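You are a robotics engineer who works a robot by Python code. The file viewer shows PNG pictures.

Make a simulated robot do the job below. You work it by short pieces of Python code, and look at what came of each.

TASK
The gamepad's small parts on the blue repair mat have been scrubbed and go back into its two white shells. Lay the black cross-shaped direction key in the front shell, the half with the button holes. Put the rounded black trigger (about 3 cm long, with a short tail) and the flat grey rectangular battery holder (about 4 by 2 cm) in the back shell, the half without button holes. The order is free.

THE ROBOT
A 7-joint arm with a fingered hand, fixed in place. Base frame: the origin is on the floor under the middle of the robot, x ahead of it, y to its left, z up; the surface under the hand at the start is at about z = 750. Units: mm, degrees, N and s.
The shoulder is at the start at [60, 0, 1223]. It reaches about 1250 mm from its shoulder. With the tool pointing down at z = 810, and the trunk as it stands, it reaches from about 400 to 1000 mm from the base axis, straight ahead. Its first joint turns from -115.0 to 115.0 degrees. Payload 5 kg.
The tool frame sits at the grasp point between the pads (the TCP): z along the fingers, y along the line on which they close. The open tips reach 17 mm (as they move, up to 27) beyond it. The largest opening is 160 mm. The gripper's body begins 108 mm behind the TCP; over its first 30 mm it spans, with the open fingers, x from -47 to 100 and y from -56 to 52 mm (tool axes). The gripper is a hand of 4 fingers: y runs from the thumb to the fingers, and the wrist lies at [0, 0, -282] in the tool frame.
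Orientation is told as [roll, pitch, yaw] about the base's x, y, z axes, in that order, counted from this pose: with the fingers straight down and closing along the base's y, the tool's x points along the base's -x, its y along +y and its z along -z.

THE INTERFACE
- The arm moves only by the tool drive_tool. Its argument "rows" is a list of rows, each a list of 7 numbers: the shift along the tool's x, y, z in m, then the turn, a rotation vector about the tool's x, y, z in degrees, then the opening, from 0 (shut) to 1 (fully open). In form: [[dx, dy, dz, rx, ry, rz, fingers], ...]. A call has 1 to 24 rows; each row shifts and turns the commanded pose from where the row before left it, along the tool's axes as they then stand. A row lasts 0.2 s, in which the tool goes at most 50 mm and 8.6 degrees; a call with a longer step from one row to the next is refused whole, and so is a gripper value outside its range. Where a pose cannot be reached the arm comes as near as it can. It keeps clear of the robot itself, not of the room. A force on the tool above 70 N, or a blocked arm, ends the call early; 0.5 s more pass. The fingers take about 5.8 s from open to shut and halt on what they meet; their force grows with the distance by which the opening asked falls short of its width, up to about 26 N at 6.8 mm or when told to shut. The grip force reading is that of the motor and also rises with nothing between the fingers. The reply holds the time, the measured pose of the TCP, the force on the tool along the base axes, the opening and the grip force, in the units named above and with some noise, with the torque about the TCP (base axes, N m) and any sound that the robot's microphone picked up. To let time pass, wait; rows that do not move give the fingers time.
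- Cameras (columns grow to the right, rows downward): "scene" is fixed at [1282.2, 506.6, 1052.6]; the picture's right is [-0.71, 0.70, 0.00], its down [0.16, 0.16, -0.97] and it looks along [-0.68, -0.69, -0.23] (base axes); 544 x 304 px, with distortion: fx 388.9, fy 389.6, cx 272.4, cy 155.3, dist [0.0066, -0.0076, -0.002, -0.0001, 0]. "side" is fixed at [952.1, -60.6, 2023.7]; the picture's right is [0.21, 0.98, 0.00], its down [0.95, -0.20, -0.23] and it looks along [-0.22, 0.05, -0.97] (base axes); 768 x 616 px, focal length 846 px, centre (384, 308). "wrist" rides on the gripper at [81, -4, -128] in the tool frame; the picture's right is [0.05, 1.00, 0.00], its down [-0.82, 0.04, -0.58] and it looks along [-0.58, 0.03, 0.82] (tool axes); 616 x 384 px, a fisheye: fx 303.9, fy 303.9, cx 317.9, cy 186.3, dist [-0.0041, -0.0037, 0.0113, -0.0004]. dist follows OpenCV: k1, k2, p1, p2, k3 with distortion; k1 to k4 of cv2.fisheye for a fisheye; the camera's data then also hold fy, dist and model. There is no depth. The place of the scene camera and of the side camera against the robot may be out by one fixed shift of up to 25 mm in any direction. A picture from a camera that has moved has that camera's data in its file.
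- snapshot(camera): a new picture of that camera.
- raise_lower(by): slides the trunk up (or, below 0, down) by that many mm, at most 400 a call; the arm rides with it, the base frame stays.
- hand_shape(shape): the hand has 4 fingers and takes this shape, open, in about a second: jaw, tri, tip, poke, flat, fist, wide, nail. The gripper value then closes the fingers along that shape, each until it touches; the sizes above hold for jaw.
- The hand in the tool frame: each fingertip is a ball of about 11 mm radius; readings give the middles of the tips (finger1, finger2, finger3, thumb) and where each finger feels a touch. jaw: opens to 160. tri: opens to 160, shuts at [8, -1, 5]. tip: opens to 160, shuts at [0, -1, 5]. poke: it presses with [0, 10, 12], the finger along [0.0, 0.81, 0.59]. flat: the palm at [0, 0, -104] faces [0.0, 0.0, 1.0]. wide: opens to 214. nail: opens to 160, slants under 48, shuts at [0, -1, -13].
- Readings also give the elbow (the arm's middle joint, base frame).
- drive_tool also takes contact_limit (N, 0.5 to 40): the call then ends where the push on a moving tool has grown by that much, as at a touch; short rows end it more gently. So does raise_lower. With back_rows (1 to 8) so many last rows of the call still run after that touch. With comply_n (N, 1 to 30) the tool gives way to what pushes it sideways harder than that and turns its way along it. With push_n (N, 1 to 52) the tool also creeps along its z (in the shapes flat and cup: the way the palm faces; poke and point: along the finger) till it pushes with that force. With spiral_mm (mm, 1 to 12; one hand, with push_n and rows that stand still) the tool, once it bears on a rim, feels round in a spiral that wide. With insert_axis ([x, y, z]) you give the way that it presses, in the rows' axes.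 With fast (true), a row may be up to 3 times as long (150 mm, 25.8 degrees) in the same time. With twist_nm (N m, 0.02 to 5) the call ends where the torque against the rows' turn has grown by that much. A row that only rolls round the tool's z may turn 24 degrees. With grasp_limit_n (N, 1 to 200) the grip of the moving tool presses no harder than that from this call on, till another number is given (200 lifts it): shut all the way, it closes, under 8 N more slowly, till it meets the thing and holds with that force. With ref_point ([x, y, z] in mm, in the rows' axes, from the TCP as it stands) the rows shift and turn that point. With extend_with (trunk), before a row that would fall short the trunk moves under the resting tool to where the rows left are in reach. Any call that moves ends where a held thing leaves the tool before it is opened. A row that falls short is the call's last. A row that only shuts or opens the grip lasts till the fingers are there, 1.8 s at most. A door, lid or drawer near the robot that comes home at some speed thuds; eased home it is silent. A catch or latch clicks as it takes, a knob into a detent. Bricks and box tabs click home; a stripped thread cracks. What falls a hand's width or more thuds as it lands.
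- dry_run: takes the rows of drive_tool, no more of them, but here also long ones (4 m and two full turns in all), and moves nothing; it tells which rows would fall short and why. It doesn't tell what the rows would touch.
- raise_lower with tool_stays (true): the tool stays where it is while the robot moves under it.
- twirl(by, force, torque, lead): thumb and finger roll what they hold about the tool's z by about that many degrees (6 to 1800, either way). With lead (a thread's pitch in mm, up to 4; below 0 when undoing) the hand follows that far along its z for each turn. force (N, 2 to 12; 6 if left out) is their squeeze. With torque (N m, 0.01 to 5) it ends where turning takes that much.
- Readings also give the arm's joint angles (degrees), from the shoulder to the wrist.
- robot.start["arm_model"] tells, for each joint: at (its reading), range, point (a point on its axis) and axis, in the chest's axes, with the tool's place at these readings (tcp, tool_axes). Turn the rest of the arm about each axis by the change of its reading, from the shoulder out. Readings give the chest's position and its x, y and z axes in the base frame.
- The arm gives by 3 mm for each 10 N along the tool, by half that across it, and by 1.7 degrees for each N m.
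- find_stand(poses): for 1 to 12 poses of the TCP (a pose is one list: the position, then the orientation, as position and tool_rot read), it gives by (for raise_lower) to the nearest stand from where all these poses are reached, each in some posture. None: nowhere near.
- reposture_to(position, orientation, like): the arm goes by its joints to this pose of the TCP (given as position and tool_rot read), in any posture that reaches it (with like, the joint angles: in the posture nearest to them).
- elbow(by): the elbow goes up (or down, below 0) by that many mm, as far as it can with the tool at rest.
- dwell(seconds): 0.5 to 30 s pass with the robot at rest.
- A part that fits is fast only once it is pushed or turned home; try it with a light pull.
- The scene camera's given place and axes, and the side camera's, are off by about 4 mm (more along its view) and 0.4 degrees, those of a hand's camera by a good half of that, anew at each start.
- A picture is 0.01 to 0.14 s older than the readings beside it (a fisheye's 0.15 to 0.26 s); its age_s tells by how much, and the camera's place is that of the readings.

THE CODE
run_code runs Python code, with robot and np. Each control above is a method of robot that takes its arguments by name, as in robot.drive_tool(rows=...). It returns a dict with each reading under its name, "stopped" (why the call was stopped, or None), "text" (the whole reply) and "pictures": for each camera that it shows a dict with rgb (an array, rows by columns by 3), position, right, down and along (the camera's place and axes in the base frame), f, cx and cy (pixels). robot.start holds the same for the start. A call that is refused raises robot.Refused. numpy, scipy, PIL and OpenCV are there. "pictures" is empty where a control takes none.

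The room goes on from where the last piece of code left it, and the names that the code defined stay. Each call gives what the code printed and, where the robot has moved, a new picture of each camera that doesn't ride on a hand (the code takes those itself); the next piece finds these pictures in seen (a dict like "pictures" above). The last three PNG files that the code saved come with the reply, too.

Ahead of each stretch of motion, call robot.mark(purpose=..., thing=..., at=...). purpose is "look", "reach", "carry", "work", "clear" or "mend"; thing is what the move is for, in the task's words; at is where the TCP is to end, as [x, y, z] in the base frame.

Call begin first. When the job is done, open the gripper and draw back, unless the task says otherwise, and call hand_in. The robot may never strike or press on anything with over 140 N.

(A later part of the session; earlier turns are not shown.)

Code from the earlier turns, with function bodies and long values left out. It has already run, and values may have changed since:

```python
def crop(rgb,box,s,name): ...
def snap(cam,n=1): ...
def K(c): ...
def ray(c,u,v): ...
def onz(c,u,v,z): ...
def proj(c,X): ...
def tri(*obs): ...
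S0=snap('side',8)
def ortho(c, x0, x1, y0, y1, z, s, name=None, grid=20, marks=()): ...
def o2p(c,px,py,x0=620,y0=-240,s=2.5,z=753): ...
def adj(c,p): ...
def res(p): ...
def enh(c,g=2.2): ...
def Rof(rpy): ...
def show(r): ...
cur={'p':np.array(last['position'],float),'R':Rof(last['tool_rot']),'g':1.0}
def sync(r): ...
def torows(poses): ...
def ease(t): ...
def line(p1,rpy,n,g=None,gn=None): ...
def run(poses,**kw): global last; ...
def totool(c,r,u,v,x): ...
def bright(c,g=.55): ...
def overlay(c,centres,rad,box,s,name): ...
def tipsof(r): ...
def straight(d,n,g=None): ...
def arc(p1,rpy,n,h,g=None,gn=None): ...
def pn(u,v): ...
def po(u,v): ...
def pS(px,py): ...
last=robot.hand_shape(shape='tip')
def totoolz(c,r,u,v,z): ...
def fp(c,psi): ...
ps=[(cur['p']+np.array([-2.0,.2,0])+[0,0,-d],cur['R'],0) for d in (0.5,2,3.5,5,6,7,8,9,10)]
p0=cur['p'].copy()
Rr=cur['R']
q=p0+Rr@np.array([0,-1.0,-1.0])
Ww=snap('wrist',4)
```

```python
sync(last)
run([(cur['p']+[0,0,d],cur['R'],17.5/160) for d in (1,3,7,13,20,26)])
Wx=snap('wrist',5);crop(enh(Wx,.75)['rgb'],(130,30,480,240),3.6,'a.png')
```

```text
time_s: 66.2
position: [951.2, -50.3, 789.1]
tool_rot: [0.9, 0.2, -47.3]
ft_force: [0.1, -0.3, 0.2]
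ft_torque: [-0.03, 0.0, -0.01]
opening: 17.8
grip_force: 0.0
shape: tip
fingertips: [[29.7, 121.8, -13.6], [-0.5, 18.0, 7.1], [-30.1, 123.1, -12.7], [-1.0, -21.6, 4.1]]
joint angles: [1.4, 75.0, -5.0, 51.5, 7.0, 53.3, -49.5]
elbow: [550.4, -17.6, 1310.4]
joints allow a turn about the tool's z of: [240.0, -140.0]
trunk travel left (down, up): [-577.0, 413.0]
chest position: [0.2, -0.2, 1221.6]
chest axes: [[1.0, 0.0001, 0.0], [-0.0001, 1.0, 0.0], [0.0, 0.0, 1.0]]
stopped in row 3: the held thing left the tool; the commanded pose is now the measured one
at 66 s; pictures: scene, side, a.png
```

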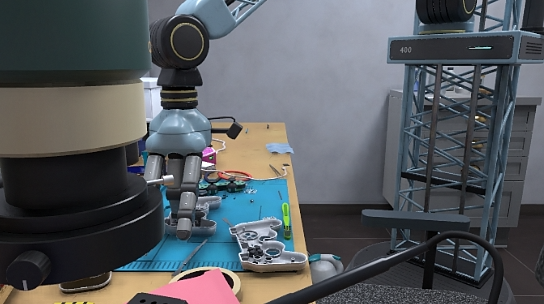

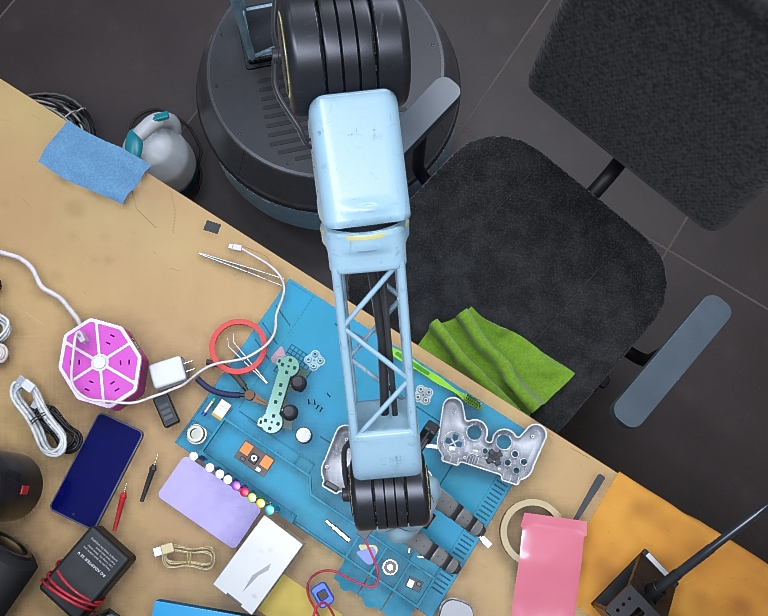

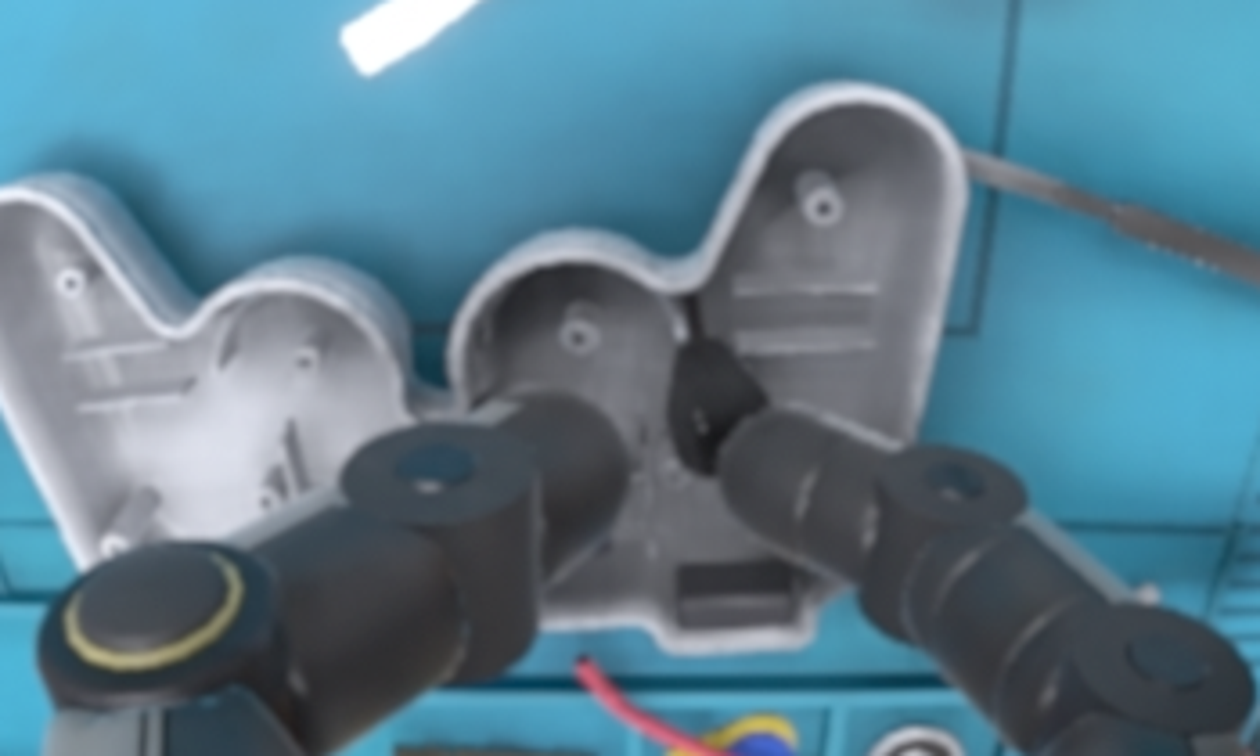

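```python
sync(last)
end=np.array([750,-160,980.]);robot.mark(purpose='clear',thing='rounded black trigger',at=list(end))
p0=cur['p'].copy();mid=p0+[0,0,170];n=24;g0=cur['g']
ps=[]
for i in range(1,n+1):
    t=ease(i/n);ps.append(((1-t)**2*p0+2*t*(1-t)*mid+t*t*end,cur['R'],g0 if i<3 else min(1,g0+(1-g0)*(i-2)/18)))
run(ps)
Sf=snap('side',8);Cf=snap('scene',8)
crop(Sf['rgb'],(300,370,570,550),4.5,'a.png')
crop(Cf['rgb'],(150,160,320,280),7,'b.png')
d=np.abs(Sf['rgb'].astype(int)-S0['rgb'].astype(int)).max(2)
crop(np.clip(d*3,0,255).astype(np.uint8),(150,260,620,616),2.6,'c.png')
```

```text
time_s: 71.5
position: [748.7, -159.6, 978.5]
tool_rot: [0.9, 0.2, -47.3]
ft_force: [1.3, -0.2, 0.1]
ft_torque: [0.02, 0.05, 0.02]
opening: 148.4
grip_force: 0.1
shape: tip
fingertips: [[29.6, 123.0, -12.8], [0.7, 88.0, 5.9], [-30.1, 125.3, -14.3], [-0.7, -88.4, 5.4]]
joint angles: [9.9, 41.4, -4.9, 95.9, 6.1, 42.8, -60.7]
elbow: [414.6, -64.3, 1569.7]
joints allow a turn about the tool's z of: [270.0, -160.0]
trunk travel left (down, up): [-577.0, 413.0]
chest position: [0.2, -0.2, 1222.2]
chest axes: [[1.0, 0.0, -0.0001], [0.0, 1.0, 0.0], [0.0001, 0.0, 1.0]]
at 72 s; pictures: scene, side, a.png, b.png, c.png
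```

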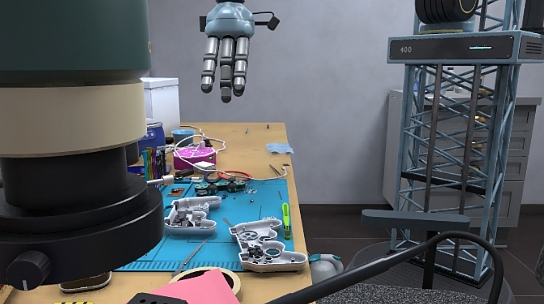

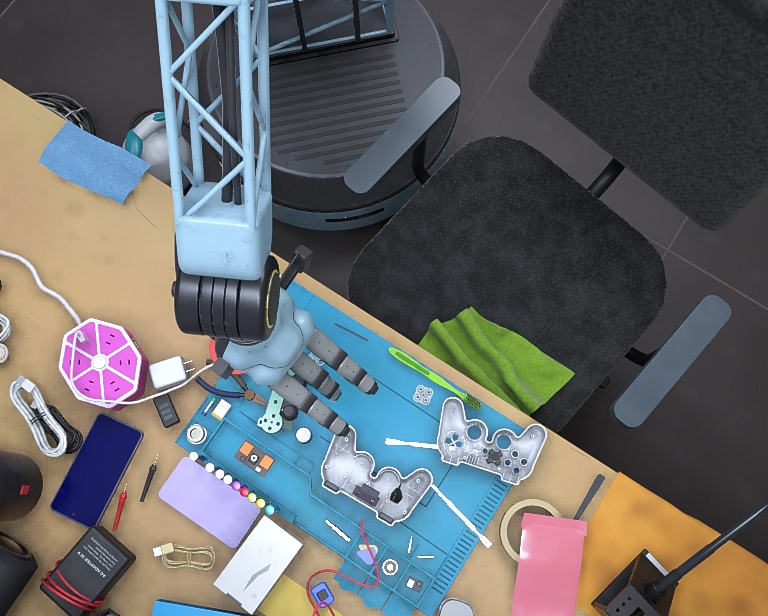

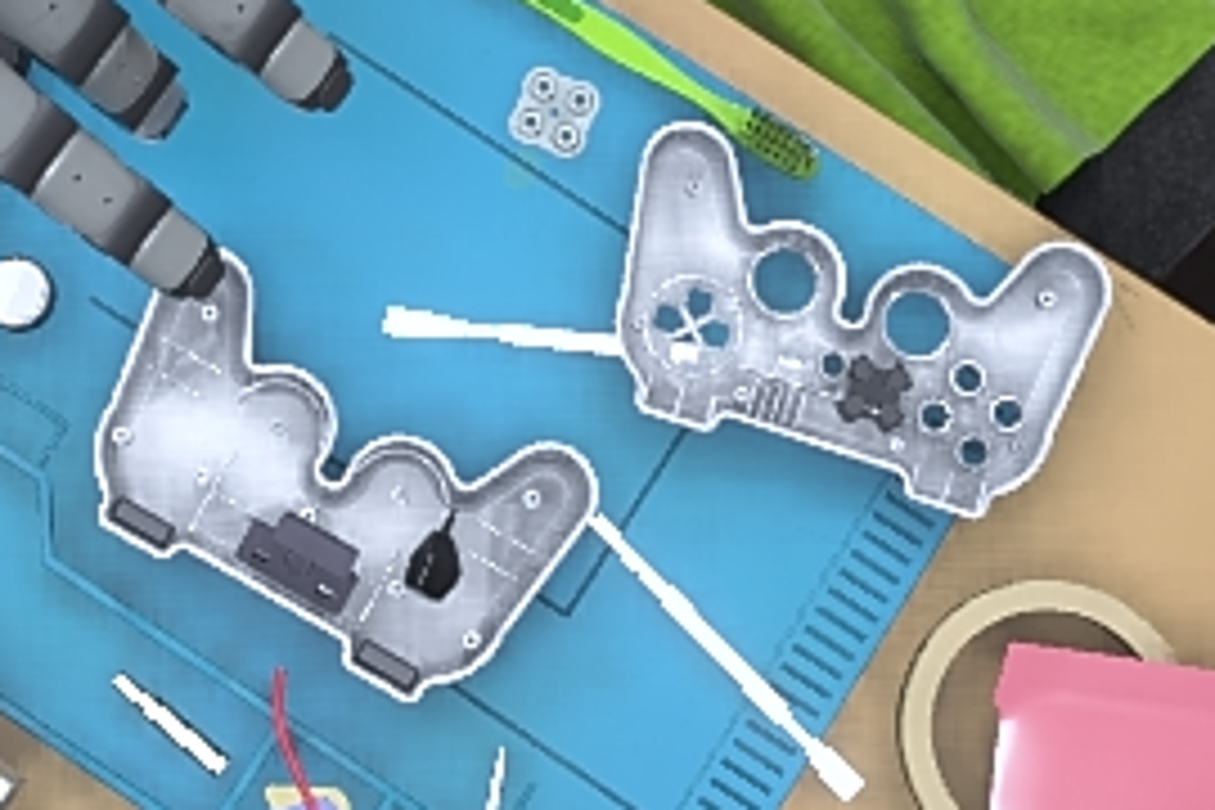

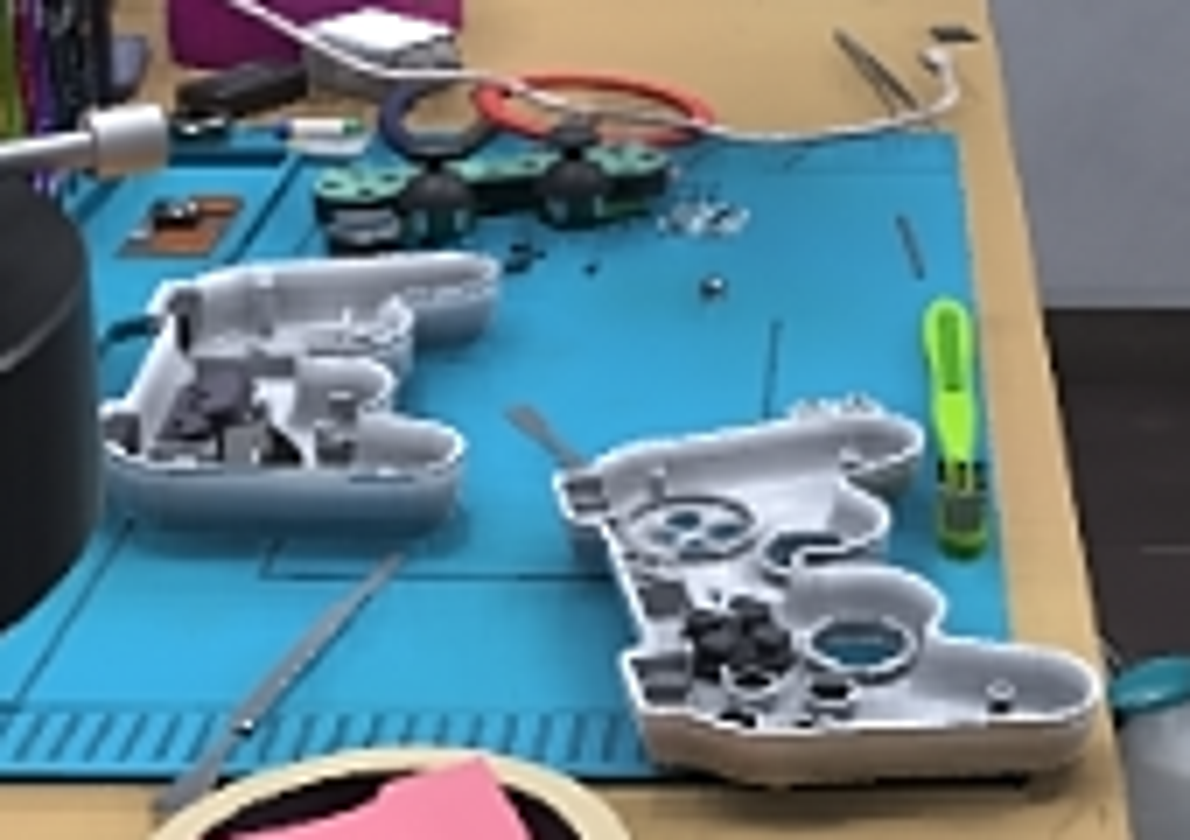

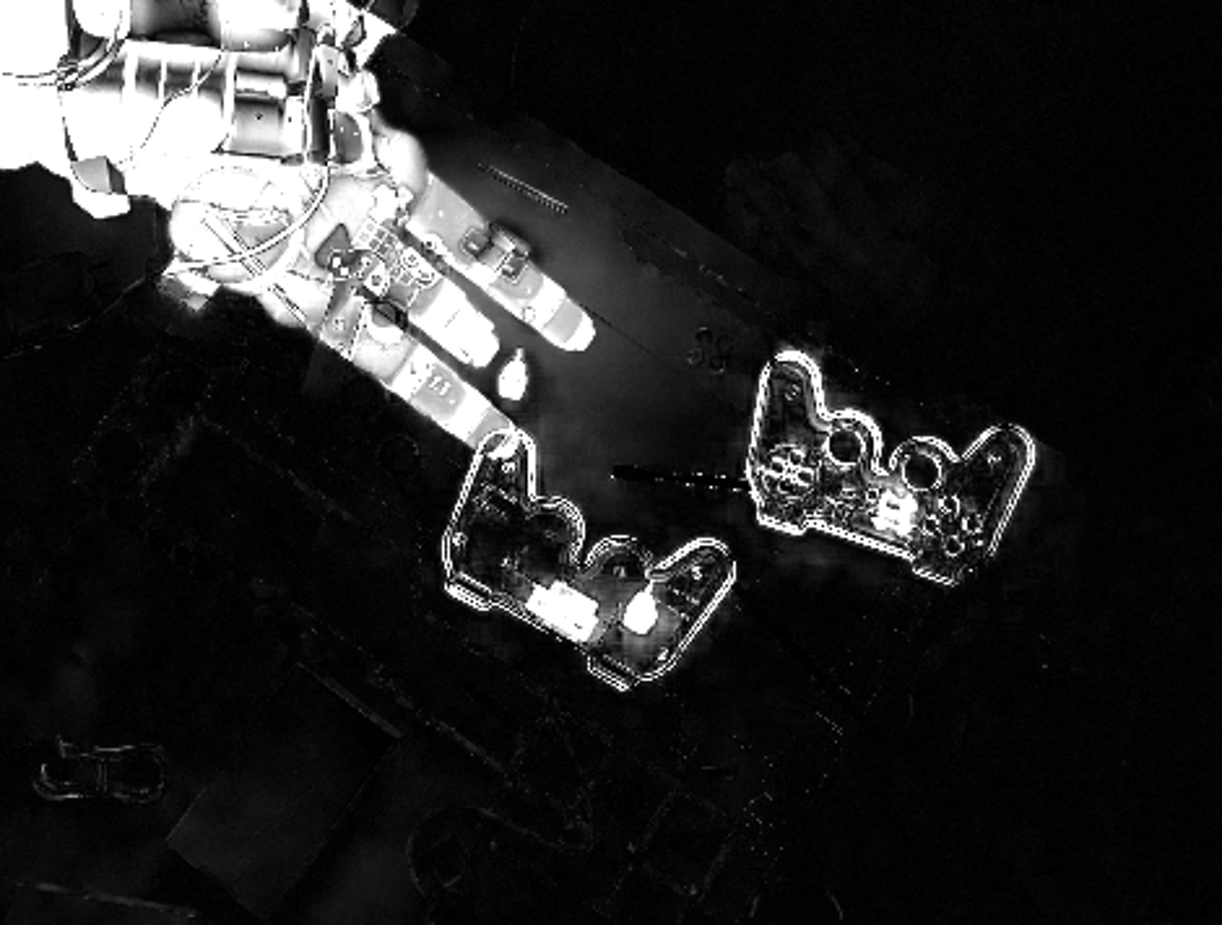

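Request:
hand_in()

```text
Handed in.
```

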